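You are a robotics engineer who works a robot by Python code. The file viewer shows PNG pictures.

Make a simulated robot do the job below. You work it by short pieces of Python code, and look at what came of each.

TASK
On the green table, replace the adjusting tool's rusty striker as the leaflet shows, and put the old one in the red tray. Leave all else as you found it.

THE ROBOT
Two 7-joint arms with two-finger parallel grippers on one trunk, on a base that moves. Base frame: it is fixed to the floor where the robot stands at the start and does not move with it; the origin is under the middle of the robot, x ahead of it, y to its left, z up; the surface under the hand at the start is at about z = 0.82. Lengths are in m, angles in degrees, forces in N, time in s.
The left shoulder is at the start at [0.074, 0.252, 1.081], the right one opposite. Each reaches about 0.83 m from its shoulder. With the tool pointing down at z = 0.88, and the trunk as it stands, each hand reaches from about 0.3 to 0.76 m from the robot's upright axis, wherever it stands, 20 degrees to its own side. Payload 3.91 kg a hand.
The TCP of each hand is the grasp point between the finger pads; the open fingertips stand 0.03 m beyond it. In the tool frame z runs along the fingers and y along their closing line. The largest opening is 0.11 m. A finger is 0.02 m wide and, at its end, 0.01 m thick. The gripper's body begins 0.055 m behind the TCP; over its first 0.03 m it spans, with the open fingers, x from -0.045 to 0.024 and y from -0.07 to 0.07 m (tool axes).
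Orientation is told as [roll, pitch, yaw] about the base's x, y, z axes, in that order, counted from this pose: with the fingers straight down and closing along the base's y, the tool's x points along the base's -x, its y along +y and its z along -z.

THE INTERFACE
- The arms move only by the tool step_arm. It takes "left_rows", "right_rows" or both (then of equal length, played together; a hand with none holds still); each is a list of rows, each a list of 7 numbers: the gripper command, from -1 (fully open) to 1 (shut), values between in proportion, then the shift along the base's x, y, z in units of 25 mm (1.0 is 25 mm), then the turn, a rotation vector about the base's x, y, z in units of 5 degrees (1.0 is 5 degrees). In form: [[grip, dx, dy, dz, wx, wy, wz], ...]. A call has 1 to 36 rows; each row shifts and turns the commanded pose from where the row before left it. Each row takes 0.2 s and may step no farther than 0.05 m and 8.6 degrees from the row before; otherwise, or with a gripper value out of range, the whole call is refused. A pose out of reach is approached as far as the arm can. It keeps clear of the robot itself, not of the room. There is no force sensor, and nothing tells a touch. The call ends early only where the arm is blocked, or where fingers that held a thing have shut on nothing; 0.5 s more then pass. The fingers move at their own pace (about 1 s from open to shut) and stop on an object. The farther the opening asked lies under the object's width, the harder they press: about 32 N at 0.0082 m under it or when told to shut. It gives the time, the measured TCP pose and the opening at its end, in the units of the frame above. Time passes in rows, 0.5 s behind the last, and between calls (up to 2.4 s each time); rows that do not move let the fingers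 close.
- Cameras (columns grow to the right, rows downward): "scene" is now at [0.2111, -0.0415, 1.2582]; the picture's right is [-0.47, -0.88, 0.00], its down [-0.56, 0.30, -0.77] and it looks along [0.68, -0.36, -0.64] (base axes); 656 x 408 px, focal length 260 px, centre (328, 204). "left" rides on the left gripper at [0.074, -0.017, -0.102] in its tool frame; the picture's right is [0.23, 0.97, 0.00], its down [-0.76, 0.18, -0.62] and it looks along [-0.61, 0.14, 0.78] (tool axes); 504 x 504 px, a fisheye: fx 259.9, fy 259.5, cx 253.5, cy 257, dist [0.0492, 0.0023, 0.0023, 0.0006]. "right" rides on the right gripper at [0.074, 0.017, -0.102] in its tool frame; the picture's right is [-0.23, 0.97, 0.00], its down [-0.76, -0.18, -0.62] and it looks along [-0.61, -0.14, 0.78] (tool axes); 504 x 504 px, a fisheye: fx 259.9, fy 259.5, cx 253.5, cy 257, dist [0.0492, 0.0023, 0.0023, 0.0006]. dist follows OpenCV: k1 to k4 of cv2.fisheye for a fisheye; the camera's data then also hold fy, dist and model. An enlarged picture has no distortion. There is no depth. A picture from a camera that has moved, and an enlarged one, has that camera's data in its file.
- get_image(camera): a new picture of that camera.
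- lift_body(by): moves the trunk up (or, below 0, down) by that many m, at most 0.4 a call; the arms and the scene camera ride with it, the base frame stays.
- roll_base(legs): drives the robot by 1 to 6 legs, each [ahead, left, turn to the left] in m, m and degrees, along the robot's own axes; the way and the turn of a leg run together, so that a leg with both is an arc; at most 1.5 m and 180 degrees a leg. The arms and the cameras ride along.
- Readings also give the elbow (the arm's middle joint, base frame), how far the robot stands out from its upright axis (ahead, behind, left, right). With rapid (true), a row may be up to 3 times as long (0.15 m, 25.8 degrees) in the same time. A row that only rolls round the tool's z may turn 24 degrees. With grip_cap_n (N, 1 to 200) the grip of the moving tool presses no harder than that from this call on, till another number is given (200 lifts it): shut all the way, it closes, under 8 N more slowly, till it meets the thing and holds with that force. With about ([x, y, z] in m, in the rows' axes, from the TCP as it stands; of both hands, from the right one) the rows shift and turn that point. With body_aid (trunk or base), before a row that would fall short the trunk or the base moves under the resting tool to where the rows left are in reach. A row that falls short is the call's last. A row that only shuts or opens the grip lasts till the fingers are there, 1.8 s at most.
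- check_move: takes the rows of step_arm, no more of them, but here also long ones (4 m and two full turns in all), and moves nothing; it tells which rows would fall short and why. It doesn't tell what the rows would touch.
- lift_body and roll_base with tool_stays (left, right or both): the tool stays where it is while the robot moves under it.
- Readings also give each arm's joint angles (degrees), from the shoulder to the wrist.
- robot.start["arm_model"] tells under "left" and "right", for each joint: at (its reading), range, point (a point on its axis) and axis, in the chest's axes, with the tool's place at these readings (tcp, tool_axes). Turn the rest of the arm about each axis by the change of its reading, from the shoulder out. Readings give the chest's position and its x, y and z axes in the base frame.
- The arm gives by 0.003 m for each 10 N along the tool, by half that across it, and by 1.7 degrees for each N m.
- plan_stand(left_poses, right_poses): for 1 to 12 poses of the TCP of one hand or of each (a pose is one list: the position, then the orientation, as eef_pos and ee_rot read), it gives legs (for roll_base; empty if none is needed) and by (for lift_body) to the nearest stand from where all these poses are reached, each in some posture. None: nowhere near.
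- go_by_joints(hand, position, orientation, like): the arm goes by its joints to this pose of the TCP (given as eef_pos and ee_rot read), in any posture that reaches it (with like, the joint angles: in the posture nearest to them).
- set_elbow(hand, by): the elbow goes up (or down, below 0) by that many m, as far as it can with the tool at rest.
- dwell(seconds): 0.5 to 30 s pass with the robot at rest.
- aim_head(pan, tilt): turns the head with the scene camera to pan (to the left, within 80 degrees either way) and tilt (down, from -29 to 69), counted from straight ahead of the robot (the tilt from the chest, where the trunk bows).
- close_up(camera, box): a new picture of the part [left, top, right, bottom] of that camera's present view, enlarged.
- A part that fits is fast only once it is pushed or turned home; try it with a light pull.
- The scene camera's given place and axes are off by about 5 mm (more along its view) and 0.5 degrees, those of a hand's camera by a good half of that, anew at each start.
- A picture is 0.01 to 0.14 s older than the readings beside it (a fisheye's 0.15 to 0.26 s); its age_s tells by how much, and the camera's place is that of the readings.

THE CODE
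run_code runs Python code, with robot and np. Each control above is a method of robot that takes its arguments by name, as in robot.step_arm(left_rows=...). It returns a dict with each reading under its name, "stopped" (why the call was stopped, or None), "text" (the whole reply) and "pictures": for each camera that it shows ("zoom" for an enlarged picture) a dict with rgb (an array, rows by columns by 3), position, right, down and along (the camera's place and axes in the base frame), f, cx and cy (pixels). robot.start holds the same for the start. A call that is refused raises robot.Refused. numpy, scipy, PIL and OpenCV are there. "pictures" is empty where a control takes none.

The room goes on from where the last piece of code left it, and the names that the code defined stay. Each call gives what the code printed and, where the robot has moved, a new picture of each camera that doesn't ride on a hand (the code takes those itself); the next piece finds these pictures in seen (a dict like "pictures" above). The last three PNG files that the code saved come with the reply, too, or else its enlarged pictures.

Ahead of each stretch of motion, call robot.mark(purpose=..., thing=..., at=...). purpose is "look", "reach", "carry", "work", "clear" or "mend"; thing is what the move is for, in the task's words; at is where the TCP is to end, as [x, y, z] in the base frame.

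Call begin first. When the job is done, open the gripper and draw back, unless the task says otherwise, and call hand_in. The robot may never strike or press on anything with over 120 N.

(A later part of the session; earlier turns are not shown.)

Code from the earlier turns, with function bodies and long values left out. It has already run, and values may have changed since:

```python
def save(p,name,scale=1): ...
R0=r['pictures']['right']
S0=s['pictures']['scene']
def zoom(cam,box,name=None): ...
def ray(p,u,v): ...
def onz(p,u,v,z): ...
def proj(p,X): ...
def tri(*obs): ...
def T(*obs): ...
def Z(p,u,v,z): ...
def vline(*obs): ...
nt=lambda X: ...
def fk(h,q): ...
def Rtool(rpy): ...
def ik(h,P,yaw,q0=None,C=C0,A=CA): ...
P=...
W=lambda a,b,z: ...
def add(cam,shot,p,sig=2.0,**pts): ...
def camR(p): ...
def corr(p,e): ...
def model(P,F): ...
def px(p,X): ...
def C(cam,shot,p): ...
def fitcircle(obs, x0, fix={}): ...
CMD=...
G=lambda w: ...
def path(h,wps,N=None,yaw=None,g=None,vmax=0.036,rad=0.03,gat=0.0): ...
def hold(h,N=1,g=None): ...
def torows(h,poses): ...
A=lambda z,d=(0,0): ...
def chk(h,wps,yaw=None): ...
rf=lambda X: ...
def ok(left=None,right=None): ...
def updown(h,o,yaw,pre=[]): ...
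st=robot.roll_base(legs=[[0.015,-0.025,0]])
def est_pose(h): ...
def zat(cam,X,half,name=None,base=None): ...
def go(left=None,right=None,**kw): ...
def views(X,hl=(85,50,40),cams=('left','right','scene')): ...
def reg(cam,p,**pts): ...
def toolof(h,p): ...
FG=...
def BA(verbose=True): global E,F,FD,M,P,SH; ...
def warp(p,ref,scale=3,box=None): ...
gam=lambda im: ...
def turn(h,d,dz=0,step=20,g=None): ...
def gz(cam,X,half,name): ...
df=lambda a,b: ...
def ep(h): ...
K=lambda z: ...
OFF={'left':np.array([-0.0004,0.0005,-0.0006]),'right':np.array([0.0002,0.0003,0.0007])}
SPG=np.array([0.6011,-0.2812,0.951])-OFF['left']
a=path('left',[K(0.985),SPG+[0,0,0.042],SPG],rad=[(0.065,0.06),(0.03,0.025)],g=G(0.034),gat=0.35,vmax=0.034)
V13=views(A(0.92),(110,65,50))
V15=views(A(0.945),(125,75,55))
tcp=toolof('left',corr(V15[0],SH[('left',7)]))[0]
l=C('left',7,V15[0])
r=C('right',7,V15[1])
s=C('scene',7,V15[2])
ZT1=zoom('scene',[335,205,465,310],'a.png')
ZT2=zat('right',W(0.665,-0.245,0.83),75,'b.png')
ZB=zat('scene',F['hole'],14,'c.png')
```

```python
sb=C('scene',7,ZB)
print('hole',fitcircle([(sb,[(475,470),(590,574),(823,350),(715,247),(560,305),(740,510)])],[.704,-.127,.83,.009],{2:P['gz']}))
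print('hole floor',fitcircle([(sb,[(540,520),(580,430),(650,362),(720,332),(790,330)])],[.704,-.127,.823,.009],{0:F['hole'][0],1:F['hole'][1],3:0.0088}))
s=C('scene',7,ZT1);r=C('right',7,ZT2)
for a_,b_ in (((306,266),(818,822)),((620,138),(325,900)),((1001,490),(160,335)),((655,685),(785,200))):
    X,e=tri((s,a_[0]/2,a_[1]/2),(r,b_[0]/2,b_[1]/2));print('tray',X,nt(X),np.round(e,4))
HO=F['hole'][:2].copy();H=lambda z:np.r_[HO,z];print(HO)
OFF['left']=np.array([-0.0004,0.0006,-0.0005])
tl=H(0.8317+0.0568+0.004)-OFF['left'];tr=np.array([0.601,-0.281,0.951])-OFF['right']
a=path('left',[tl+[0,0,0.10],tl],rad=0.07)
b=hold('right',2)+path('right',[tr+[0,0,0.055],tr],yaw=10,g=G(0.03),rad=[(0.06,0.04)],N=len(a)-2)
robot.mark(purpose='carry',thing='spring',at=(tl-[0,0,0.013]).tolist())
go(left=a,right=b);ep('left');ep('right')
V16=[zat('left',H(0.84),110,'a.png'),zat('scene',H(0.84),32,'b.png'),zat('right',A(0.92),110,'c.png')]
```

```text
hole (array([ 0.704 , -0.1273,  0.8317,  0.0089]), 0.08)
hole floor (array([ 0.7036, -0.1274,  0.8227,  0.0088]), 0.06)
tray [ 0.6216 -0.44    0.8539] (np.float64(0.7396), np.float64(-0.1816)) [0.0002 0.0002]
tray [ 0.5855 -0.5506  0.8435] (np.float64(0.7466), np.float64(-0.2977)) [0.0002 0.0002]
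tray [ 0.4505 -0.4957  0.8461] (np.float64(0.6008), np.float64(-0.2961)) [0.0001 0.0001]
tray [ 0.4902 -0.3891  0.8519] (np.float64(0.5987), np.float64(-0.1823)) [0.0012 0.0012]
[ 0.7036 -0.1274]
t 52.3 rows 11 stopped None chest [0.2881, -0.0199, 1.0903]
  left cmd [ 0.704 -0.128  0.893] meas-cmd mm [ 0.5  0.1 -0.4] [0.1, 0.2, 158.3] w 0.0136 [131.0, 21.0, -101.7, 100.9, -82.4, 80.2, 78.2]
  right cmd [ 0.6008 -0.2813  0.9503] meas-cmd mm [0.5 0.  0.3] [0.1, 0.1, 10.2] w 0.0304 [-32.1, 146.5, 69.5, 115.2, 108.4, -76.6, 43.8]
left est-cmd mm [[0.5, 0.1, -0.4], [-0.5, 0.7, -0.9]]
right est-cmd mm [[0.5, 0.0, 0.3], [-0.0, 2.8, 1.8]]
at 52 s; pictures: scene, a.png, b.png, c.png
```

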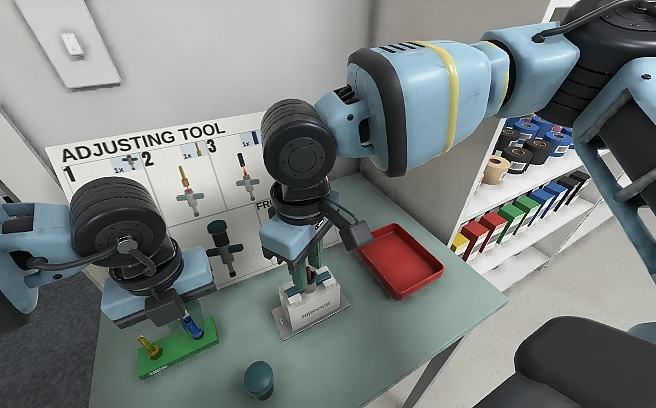

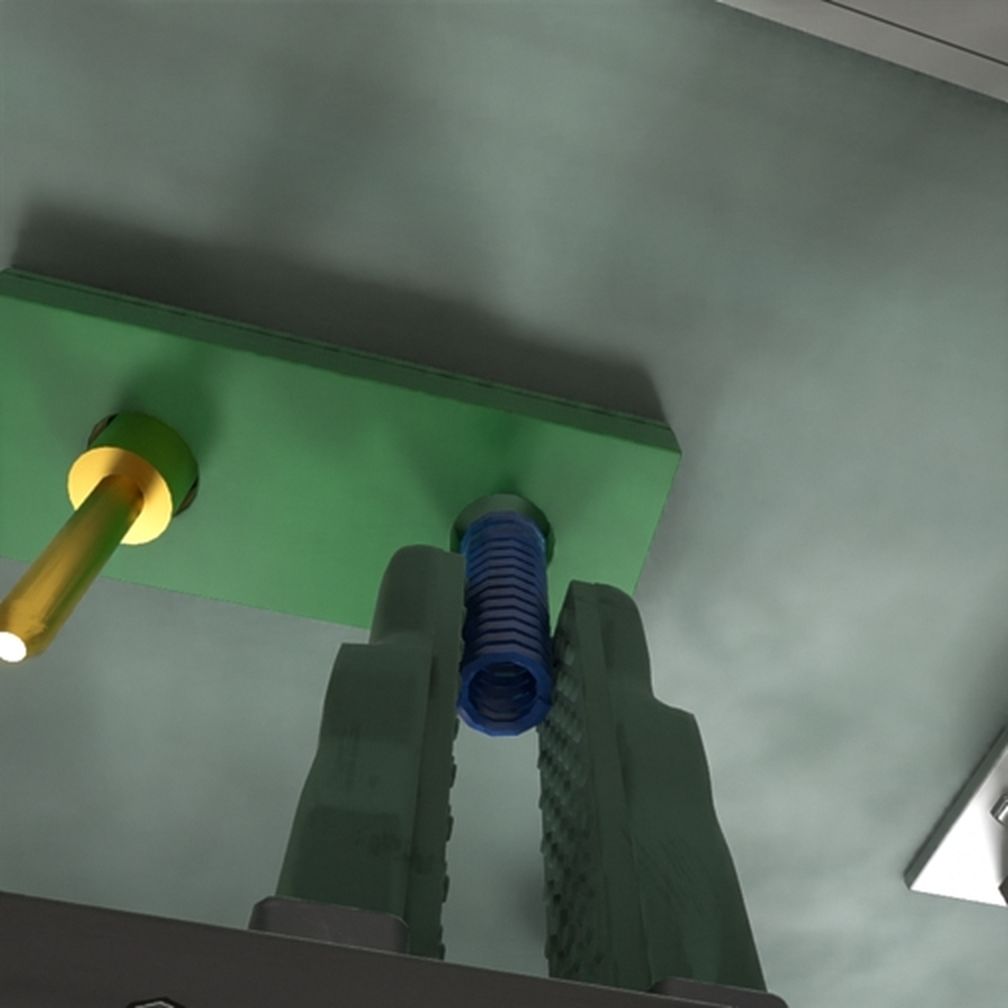

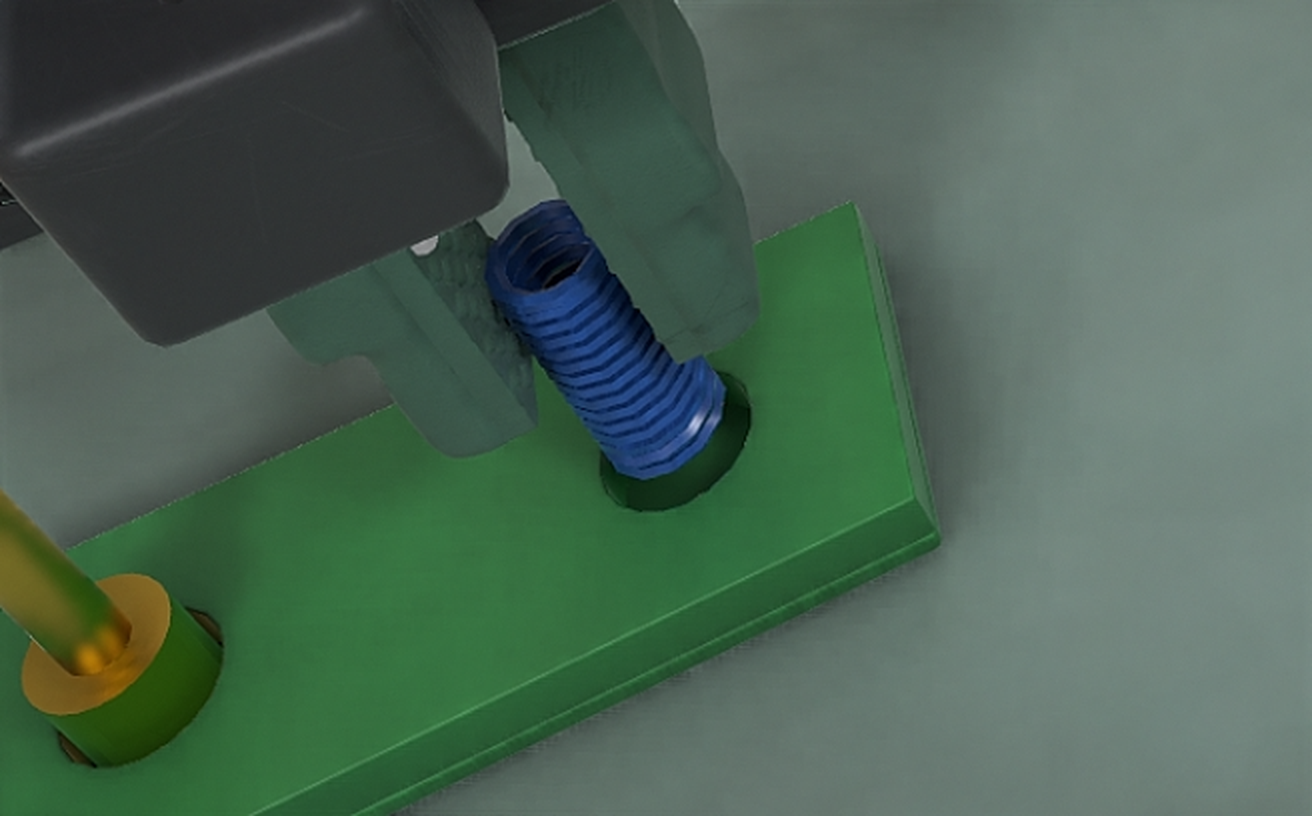

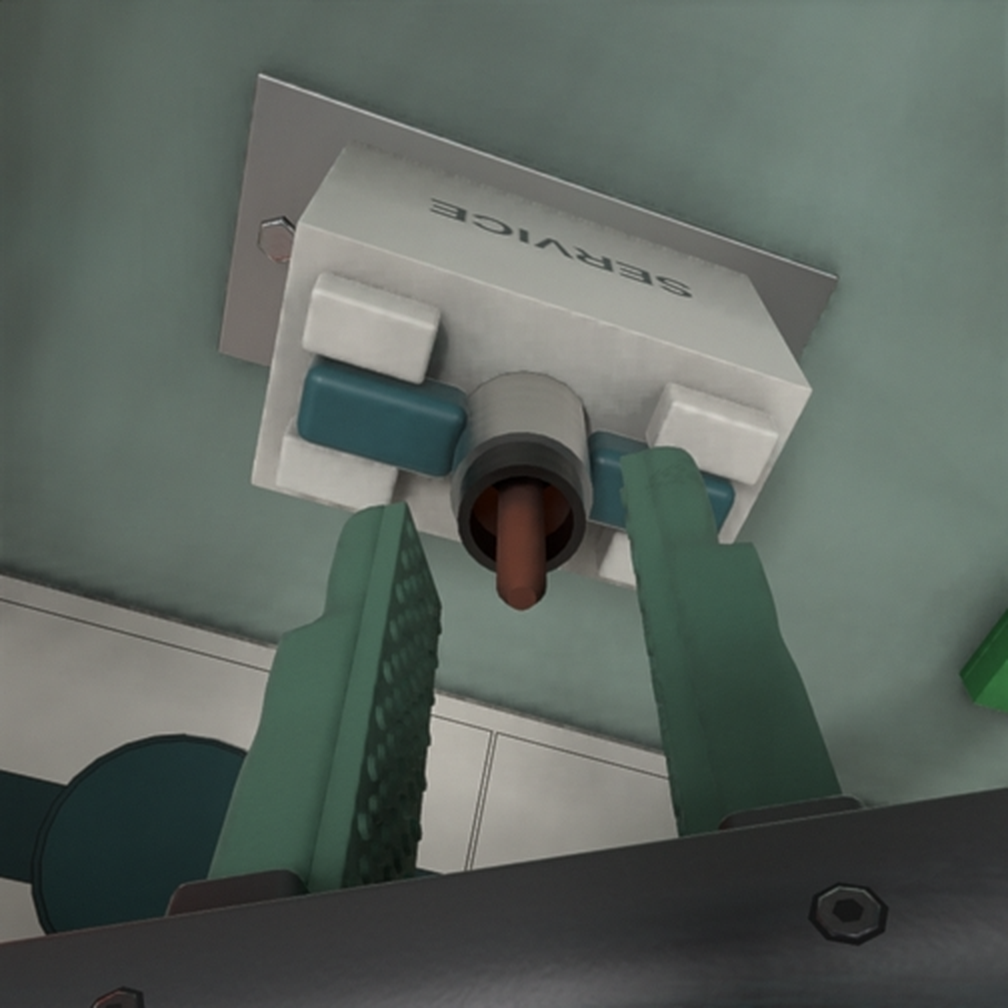

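```python
add('left',8,V16[0],gBR=(682,454),tip=(11,647),sh=(120,496),pBL=(909,887))
add('scene',8,V16[1],gBR=(854,201),gFR=(917,498),sh=(96,645))
add('right',8,V16[2],pFR=(259,75),pFL=(838,277),pBR=(219,351),bFL=(748,276),tFR=(299,222),tFL=(812,390),tBR=(251,483),gBR=(975,706))
FG.append(('right',8,V16[2],'right',8,V16[2],0.0304,[((1,-1),(406,503)),((-1,-1),(441,602)),((1,1),(620,457))]))
BA(False);print('tcpL',toolof('left',corr(V16[0],SH[('left',8)]))[0],CMD['left']['p']);print('tcpR',toolof('right',corr(V16[2],SH[('right',8)]))[0],CMD['right']['p']);print(F,P['jx'],P['jy'],P['gz'])
l=C('left',8,V16[0]);s=C('scene',8,V16[1]);r=C('right',8,V16[2])
print('spring bottom',fitcircle([(s,[(617,472),(643,480),(677,471),(705,446),(723,415),(725,388)]),(l,[(503,512),(475,522),(532,523)])],[.704,-.127,.836,.007],{3:0.007}))
print('hole',fitcircle([(s,[(600,470),(650,512),(750,415),(715,485),(738,378)]),(l,[(450,540),(503,493),(555,540),(467,508),(540,510)])],[.704,-.127,.83,.009]))
print('old tip',onz(r,522/2,598/2,0.9379))
```

```text
tcpL [ 0.7045 -0.1276  0.8923] [ 0.704 -0.128  0.893]
tcpR [ 0.6013 -0.2804  0.951 ] [ 0.6008 -0.2813  0.9503]
{'tip': array([ 0.7248, -0.0711,  0.8882]), 'sh': array([ 0.725 , -0.0709,  0.8436]), 'hole': array([ 0.7032, -0.1271,  0.8317]), 'lBR': array([ 0.6546, -0.4401,  0.8245]), 'iBR': array([ 0.6609, -0.433 ,  0.8308]), 'lBL': array([ 0.82  , -0.0535,  0.8217]), 'iBL': array([ 0.818 , -0.0633,  0.8291])} 0.6011493451316821 -0.28082333052236563 0.8316903582917042
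spring bottom (array([ 0.7039, -0.1272,  0.8356,  0.007 ]), 0.19)
hole (array([ 0.7035, -0.1273,  0.8318,  0.009 ]), 0.24)
old tip [ 0.601  -0.281   0.9379]
at 52 s; pictures: none, as the robot has not moved
```

```python
SPH=CMD['left']['p']+[-0.0004,0,-0.0131]
robot.mark(purpose='carry',thing='spring',at=SPH.tolist())
go(left=path('left',[SPH],N=4),right=hold('right',4,1.0));ep('left')
V17=[zat('left',H(0.84),110),zat('scene',H(0.84),32),zat('right',A(0.92),110)]
tr2=CMD['right']['p']+[0,0,0.057]
robot.mark(purpose='carry',thing='rusty striker',at=tr2.tolist())
go(left=hold('left',5,G(0.03)),right=path('right',[tr2],N=6));ep('left');ep('right')
V18=[zat('left',H(0.84),110,'a.png'),zat('scene',A(0.93),50,'b.png'),zat('right',A(0.94),120,'c.png')]
```

```text
t 53.4 rows 4 stopped None chest [0.2873, -0.0198, 1.0906]
  left cmd [ 0.7036 -0.128   0.8799] meas-cmd mm [-0.1  0.4 -0.2] [0.2, 0.2, 158.3] w 0.0136 [129.9, 20.8, -102.4, 100.8, -83.6, 79.3, 78.5]
  right cmd [ 0.6008 -0.2813  0.9503] meas-cmd mm [-0.1  2.   0.9] [0.0, 0.1, 10.2] w 0.0057 [-32.0, 146.5, 69.4, 115.1, 108.6, -76.6, 43.7]
left est-cmd mm [[-0.1, 0.4, -0.2], [-0.8, -0.3, -0.6]]
t 54.9 rows 6 stopped None chest [0.2873, -0.0199, 1.0903]
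  left cmd [ 0.7036 -0.128   0.8799] meas-cmd mm [-0.2  0.4 -0.2] [0.1, 0.2, 158.3] w 0.0297 [129.9, 20.8, -102.4, 100.9, -83.6, 79.3, 78.5]
  right cmd [ 0.6008 -0.2813  1.0073] meas-cmd mm [0.9 0.8 1. ] [0.1, 0.1, 10.2] w 0.0057 [-27.1, 146.3, 73.3, 112.2, 115.1, -82.3, 41.2]
left est-cmd mm [[-0.2, 0.4, -0.2], [-0.9, -0.3, -0.6]]
right est-cmd mm [[0.9, 0.8, 1.0], [0.5, 1.3, 1.2]]
at 55 s; pictures: scene, a.png, b.png, c.png
```

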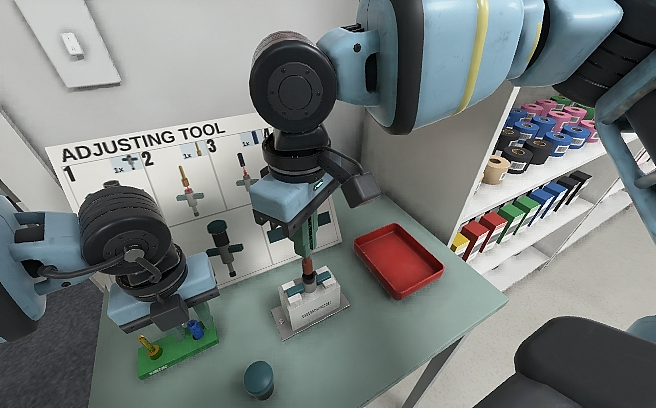

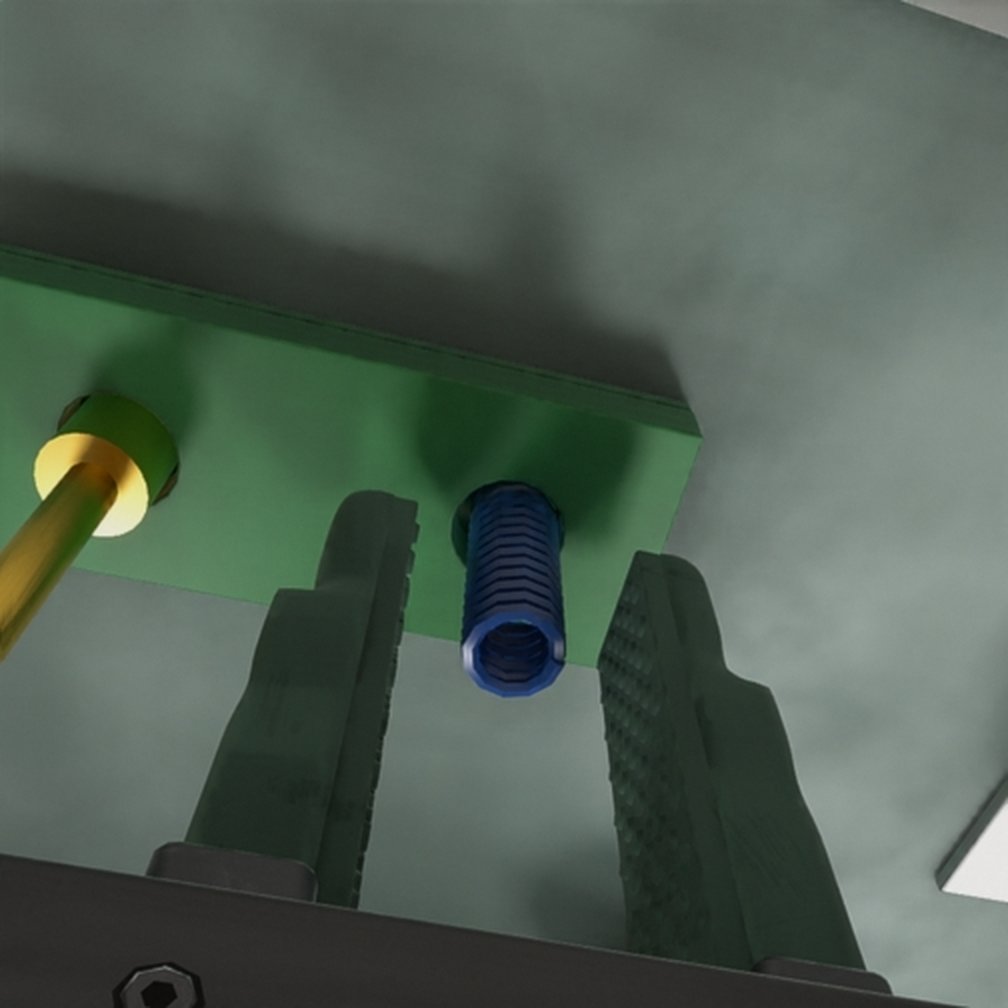

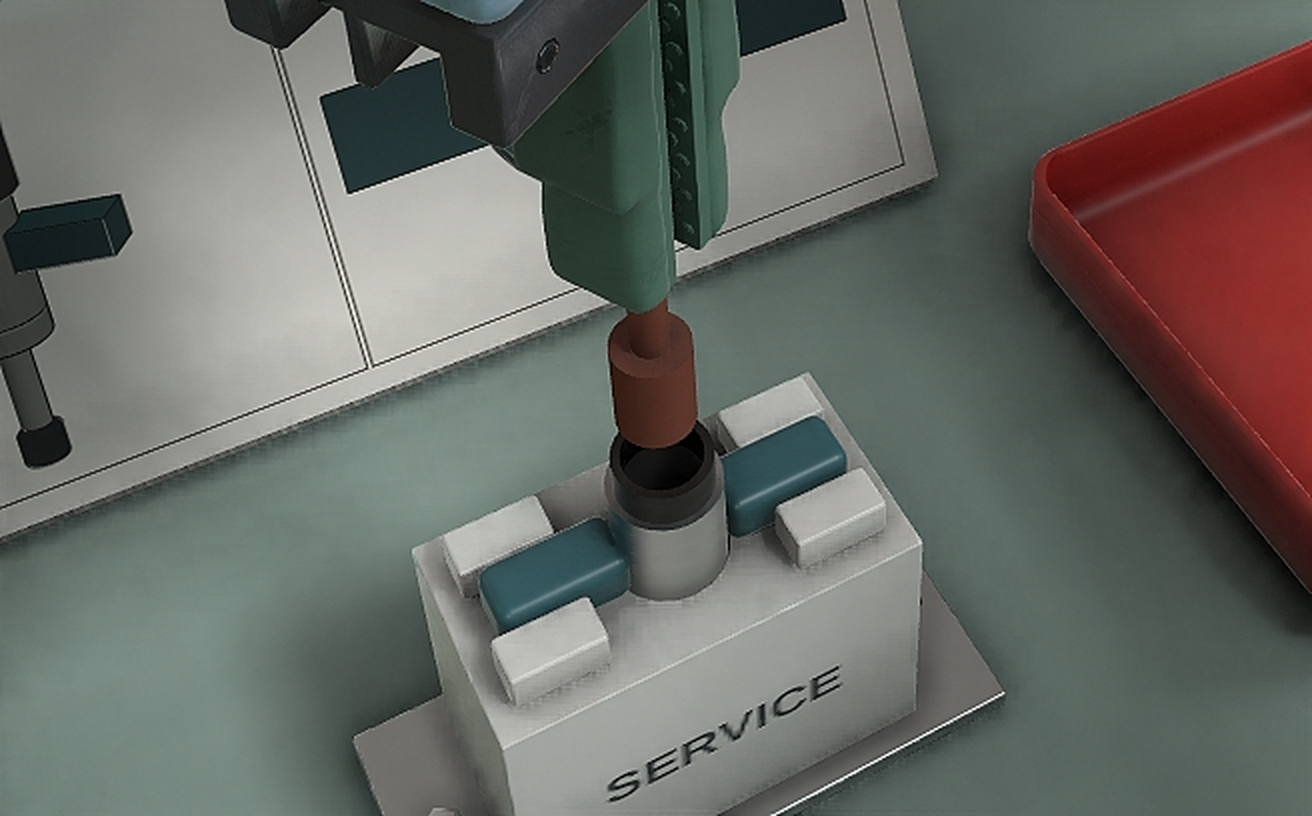

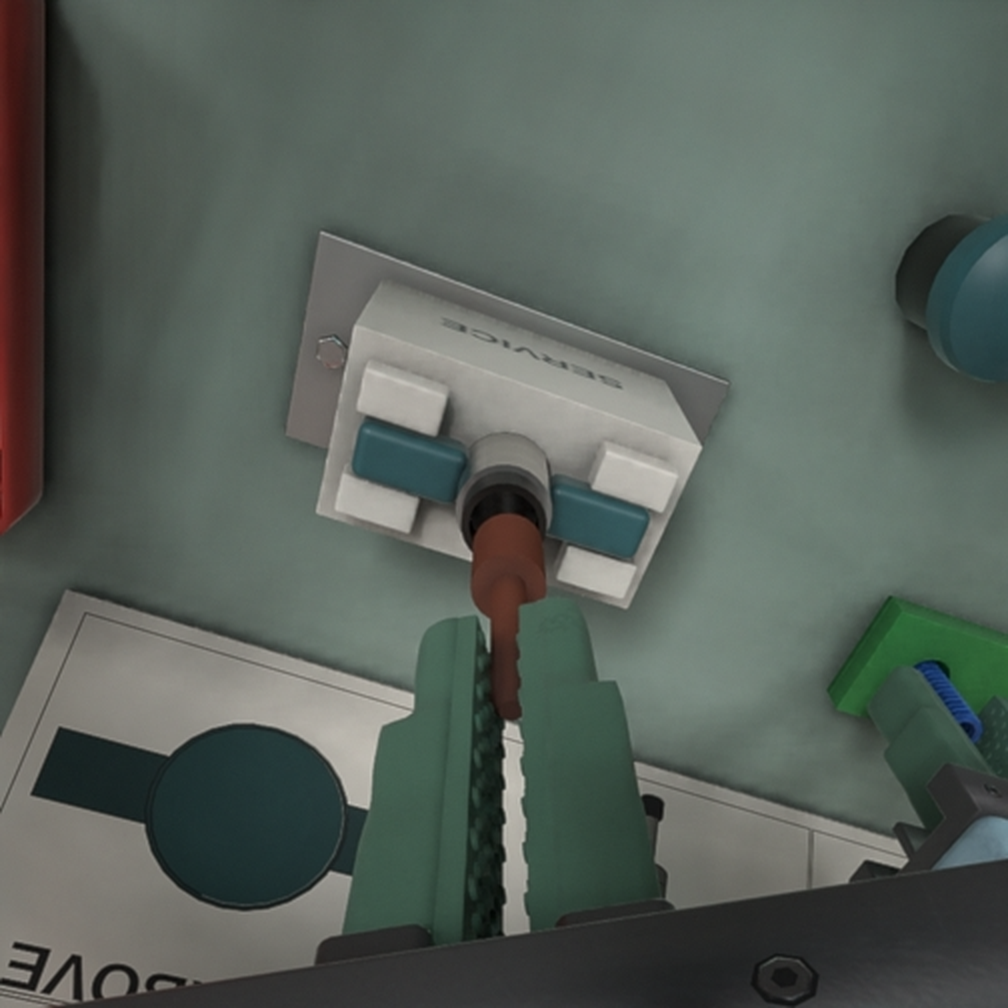

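```python
s=reg('scene',V18[1],pFR=(1004,692),pBL=(353,739),bFR=(915,711),tFR=(922,544),tFL=(504,748),tBL=(412,550),tBR=(808,372))
r=reg('right',V18[2],pFR=(321,233),pFL=(730,383),pBR=(285,434),bFL=(663,381),tFR=(355,324),tFL=(702,447),tBR=(317,511),tBL=(627,609))
print('old bottom',fitcircle([(s,[(655,449),(622,436),(690,433),(615,420),(697,415)]),(r,[(508,513),(483,523),(533,524)])],[.601,-.281,.93,.0078]))
print('old shoulder',fitcircle([(s,[(651,378),(608,345),(693,342),(620,369),(682,366)]),(r,[(508,553),(471,585),(545,585)])],[.601,-.281,.95,.0078]))
print('bore',fitcircle([(s,[(621,455),(705,452),(663,490),(633,479),(694,477)]),(r,[(503,487),(470,520),(539,519)])],[.601,-.281,.917,.0085]))
e=vline((C('scene',0,S0),960,420),(C('right',0,R0),130,680),(C('scene',7,ZT1),1100,165));print('shelf edge',e,nt(e))
print(vline((C('scene',0,S0),960,420),(C('scene',7,ZT1),1100,165)))
print('elbow',st['right_elbow'],nt(st['right_elbow']))
Cc=np.array(st['chest position']);Ac=np.array(st['chest axes']).T
def segd(p,a,b):
    a,b=a[:2],b[:2];u=np.clip((p-a)@(b-a)/((b-a)@(b-a)),0,1);return np.linalg.norm(a+u*(b-a)-p)
print('now',segd(e,np.array(st['right_elbow']),CMD['right']['p']))
for nn_,tt_ in ((0.67,-0.24),(0.645,-0.225),(0.635,-0.22)):
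    X=W(nn_,tt_,0.902);q,er,mar,el=ik('right',X,-5,np.array(st['right_joint angles']),Cc,Ac);print(nn_,tt_,np.round(q),nt(el),el[2],segd(e,el,X))
```

```text
reg scene [-0.0001 -0.0001 -0.0001  0.0001  0.0002  0.0007] rms 0.65
reg right [ 0.0001 -0.0003  0.0006  0.0004  0.0013 -0.0004] rms 0.8
old bottom (array([ 0.6004, -0.28  ,  0.9309,  0.0076]), 0.04)
old shoulder (array([ 0.6002, -0.2799,  0.9519,  0.0075]), 0.07)
bore (array([ 0.5997, -0.2806,  0.9189,  0.008 ]), 0.16)
shelf edge [ 0.4734 -0.6194] (np.float64(0.6674), np.float64(-0.4028))
[ 0.4708 -0.6056]
elbow [0.3883, -0.506, 1.2276] (np.float64(0.5467), np.float64(-0.3285))
now 0.14171937677835256
0.67 -0.24 [-30. 117.  57. 117.  98. -78.  33.] (np.float64(0.4516), np.float64(-0.4503)) 1.1496290739274488 0.11547080976948565
0.645 -0.225 [-26. 117.  53. 123.  99. -76.  38.] (np.float64(0.4458), np.float64(-0.4508)) 1.1594933323528214 0.1343926209120134
0.635 -0.22 [-24. 117.  51. 125.  99. -76.  39.] (np.float64(0.4433), np.float64(-0.4511)) 1.1633188741237435 0.14163070336183464
at 55 s; pictures: none, as the robot has not moved
```

```python
TR=W(0.66,-0.235,0.9005)
NS=np.array([0.7250,-0.0710,0.9013])-[0.0,0.0003,-0.0005]
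b=path('right',[TR+[0,0,0.10],TR+[0,0,0.006]],yaw=-5,rad=0.07);b+=path(b[-1],[TR],N=2)
a=path('left',[SPH+[0,0,0.055],NS+[0,0,0.034],NS],rad=[(0.025,0.02),(0.02,0.012)],N=len(b)-3,g=G(0.026),gat=0.5)
robot.mark(purpose='carry',thing='rusty striker',at=TR.tolist())
go(left=a,right=b);ep('left');ep('right')
V19=[zat('left',F['sh'],110,'a.png'),zat('scene',F['sh']+[-0.01,-0.025,0.01],40,'b.png'),zat('scene',TR-[0,0,0.06],40,'c.png')]
```

```text
t 57.7 rows 13 stopped None chest [0.2878, -0.0199, 1.0912]
  left cmd [ 0.725  -0.0713  0.9018] meas-cmd mm [-0.3  0.7 -0.2] [0.2, 0.2, 158.4] w 0.0258 [132.5, 31.0, -102.2, 106.9, -82.5, 81.0, 74.3]
  right cmd [ 0.5279 -0.4605  0.9005] meas-cmd mm [0.1 0.8 2. ] [-0.1, 0.0, -5.0] w 0.0057 [-32.2, 115.5, 60.2, 119.8, 97.1, -79.9, 35.3]
left est-cmd mm [[-0.3, 0.7, -0.2], [-2.2, 0.7, -0.1]]
right est-cmd mm [[0.1, 0.8, 2.0], [1.4, 1.9, 3.7]]
at 58 s; pictures: scene, a.png, b.png, c.png
```

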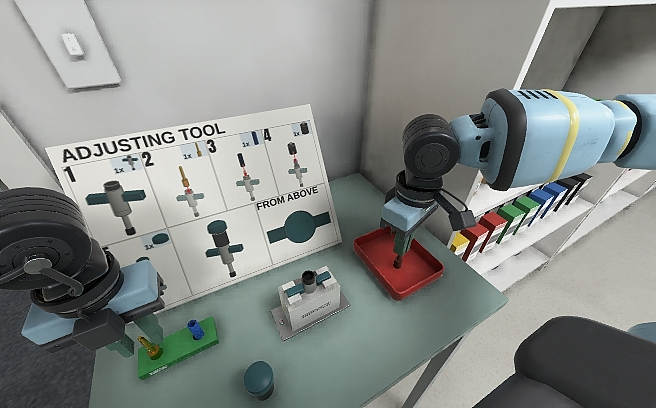

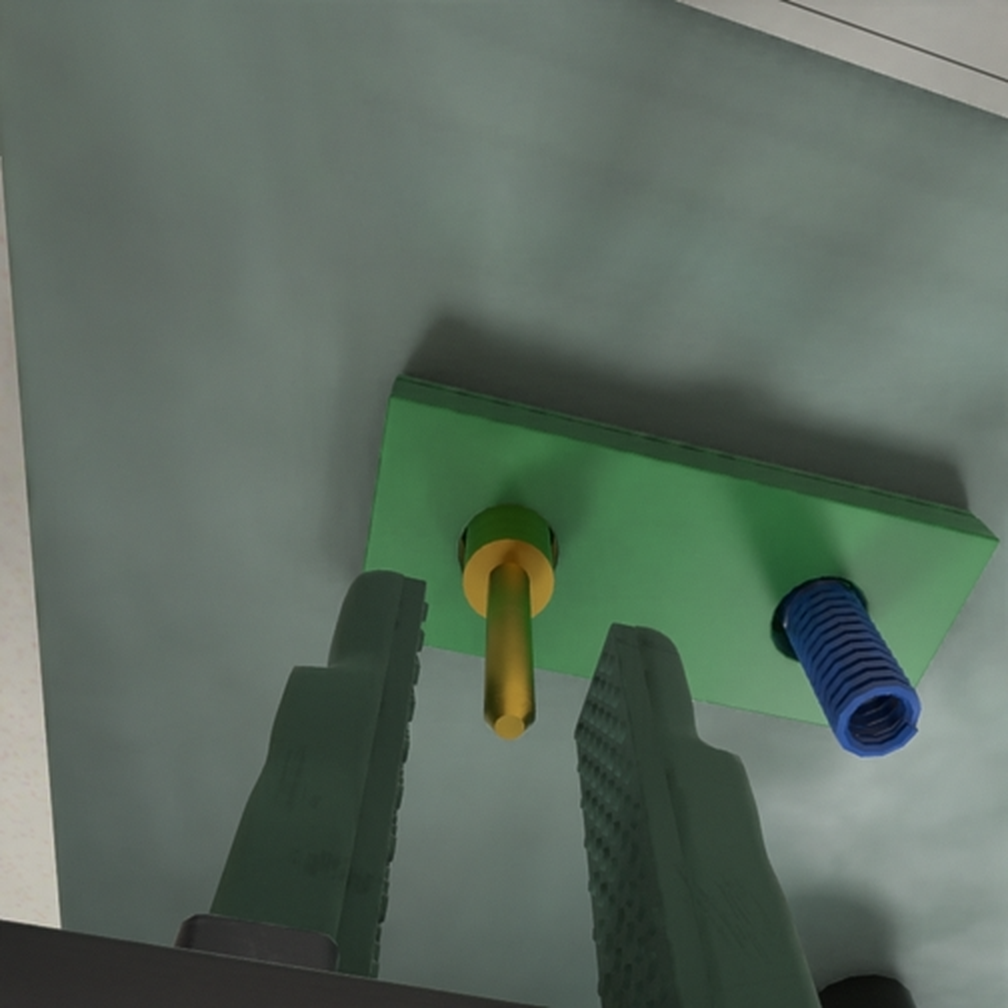

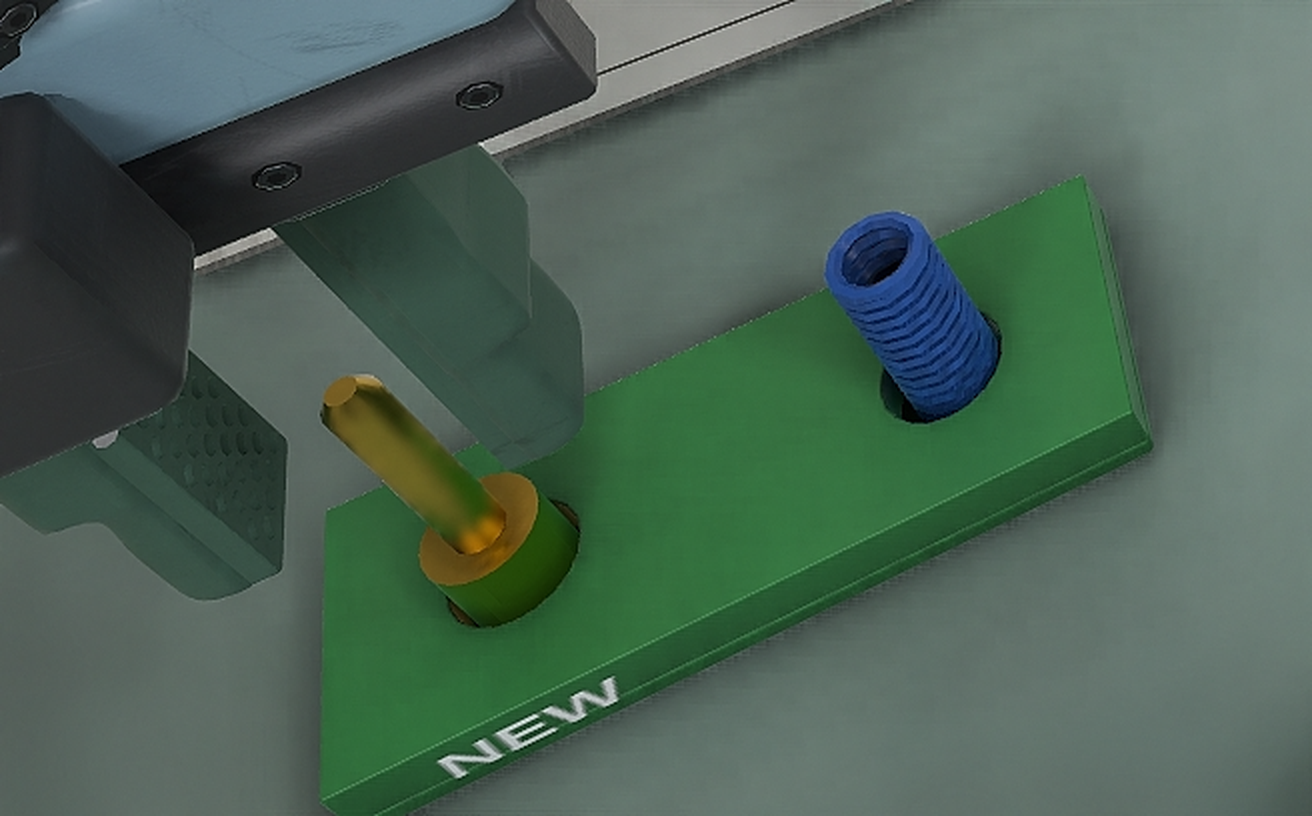

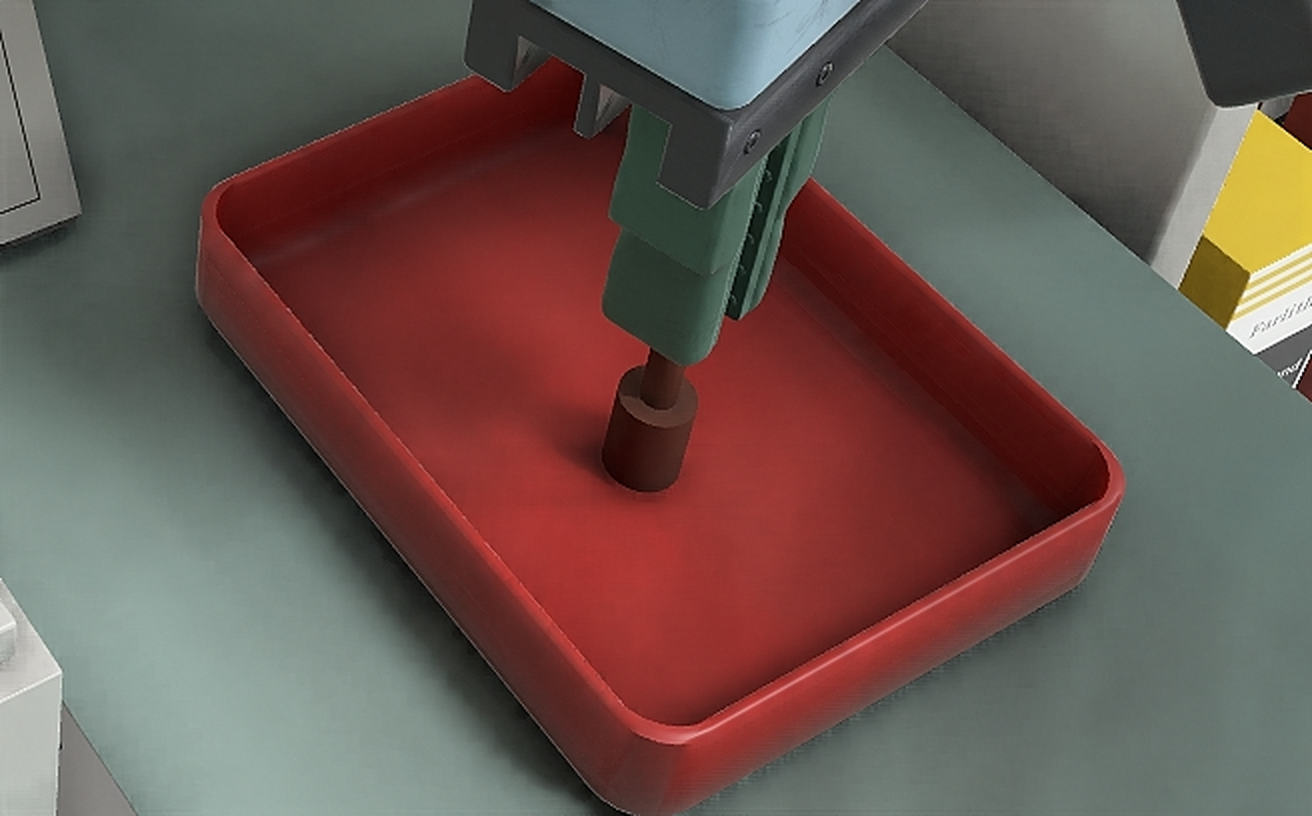

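```python
add('left',9,V19[0],gBL=(390,397),gBR=(999,541),tip=(509,727),sh=(508,579))
add('scene',9,V19[1],gBR=(1084,175),gFR=(1133,412),gBL=(326,510),gFL=(321,802),sh=(479,529),tip=(340,391))
FG.append(('left',9,V19[0],'left',9,V19[0],0.0258,[((1,-1),(426,582)),((1,1),(613,623)),((-1,1),(575,730))]))
FG.append(('scene',9,V19[1],'left',9,V19[0],0.0258,[((-1,-1),(283,571)),((1,-1),(288,440))]))
BA(False);tcp=toolof('left',corr(V19[0],SH[('left',9)]))[0];print('tcpL',tcp,CMD['left']['p'],F['tip'],F['sh'],F['hole'])
l=C('left',9,V19[0]);s=C('scene',9,V19[1])
print('spring top',fitcircle([(s,[(824,272),(885,211),(925,240),(858,301),(843,231),(908,280)]),(l,[(836,725),(882,682),(921,712),(873,758)])],[.704,-.127,.867,.007]))
d=(F['tip']+F['sh'])[:2]/2-tcp[:2];print('offset n,t',nt(d))
assert np.linalg.norm(d)<0.0015
robot.mark(purpose='reach',thing='new striker',at=NS.tolist())
go(left=hold('left',1,1.0),right=hold('right',1,G(0.04)))
V20=[zat('left',F['sh'],110,'a.png'),zat('scene',TR-[0,0,0.06],40,'c.png')]
```

```text
tcpL [ 0.724  -0.0705  0.9003] [ 0.725  -0.0713  0.9018] [ 0.7244 -0.0712  0.8886] [ 0.7247 -0.0711  0.8441] [ 0.7029 -0.1272  0.8323]
spring top (array([ 0.7027, -0.1281,  0.8668,  0.007 ]), 0.29)
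offset n,t (np.float64(0.0007), np.float64(-0.0004))
t 59.2 rows 1 stopped None chest [0.2878, -0.02, 1.0912]
  left cmd [ 0.725  -0.0713  0.9018] meas-cmd mm [-0.4  0.7 -0.2] [0.2, 0.2, 158.4] w 0.0061 [132.5, 31.0, -102.2, 106.9, -82.5, 81.0, 74.3]
  right cmd [ 0.5279 -0.4605  0.9005] meas-cmd mm [-1.2  0.9  0.2] [-0.1, 0.0, -5.0] w 0.0397 [-32.3, 115.5, 60.2, 119.9, 97.0, -79.8, 35.3]
at 59 s; pictures: scene, a.png, c.png
```

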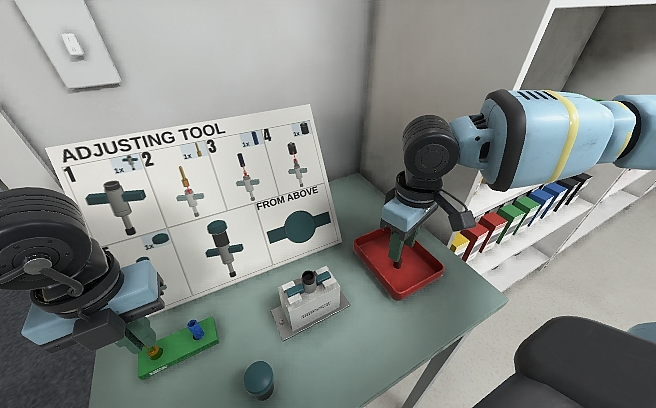

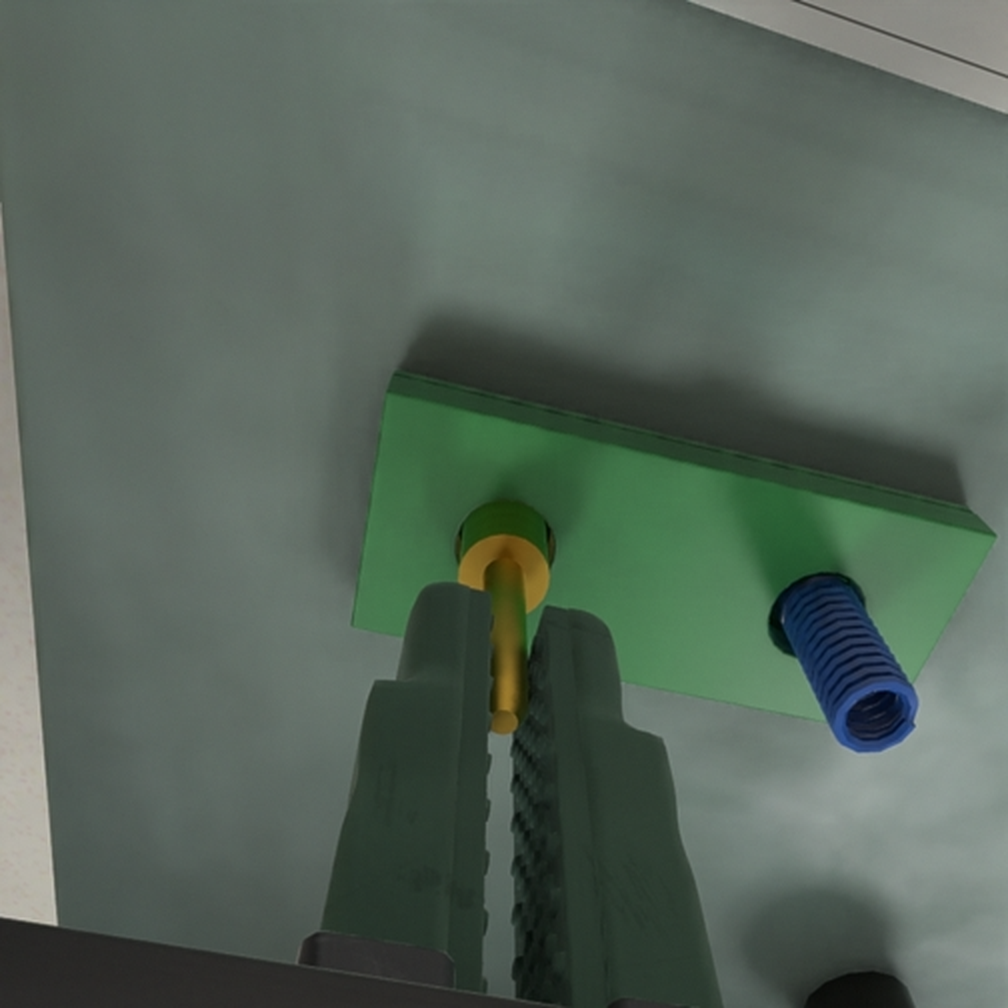

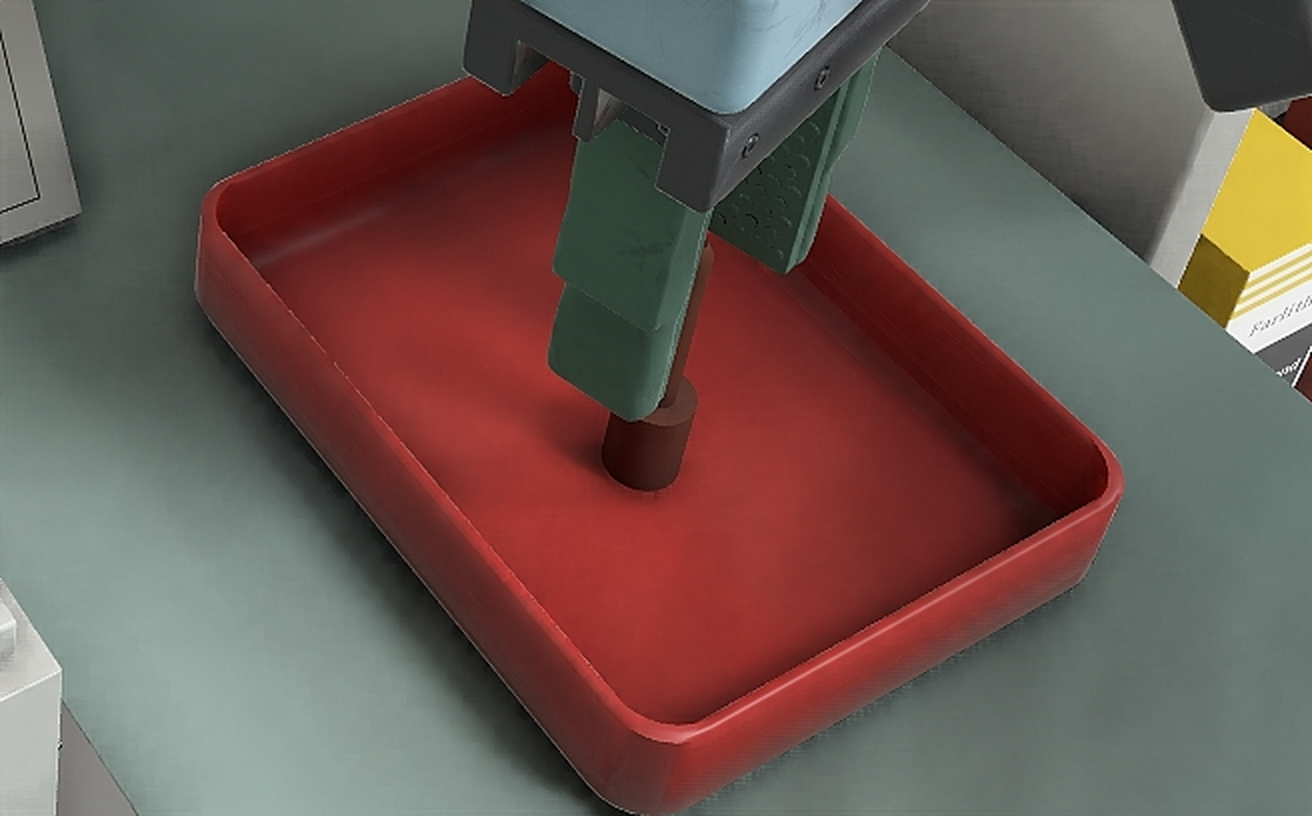

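```python
HV=np.array([0.6007,-0.2812,1.0005]);RP=W(0.578,-0.259,0.995)
a=path('left',[np.r_[NS[:2],1.005],HV+[0,0,0.018],HV],rad=[(0.07,0.07),(0.03,0.016)])
b=path('right',[TR+[0,0,0.06],RP],yaw=-21.5,rad=0.035,N=8)
robot.mark(purpose='carry',thing='new striker',at=[0.6008,-0.2811,0.951])
go(left=a,right=b);ep('left');ep('right')
V21=views(A(0.905),(80,62,45))
```

```text
t 62.3 rows 14 stopped None chest [0.288, -0.0199, 1.0907]
  left cmd [ 0.6007 -0.2812  1.0005] meas-cmd mm [-1.4  0.9 -0.4] [0.0, 0.1, 158.4] w 0.0058 [140.4, -8.4, -93.3, 76.1, -70.0, 88.8, 83.7]
  right cmd [ 0.4429 -0.4528  0.995 ] meas-cmd mm [-0.6  0.3  1.7] [0.0, 0.2, -21.3] w 0.0397 [-16.4, 102.2, 65.8, 131.5, 108.0, -97.5, 52.9]
left est-cmd mm [[-1.4, 0.9, -0.4], [-1.1, 1.3, -0.3]]
right est-cmd mm [[-0.6, 0.3, 1.7], [1.7, 1.8, 2.3]]
at 62 s; pictures: scene, a.png, b.png, c.png
```

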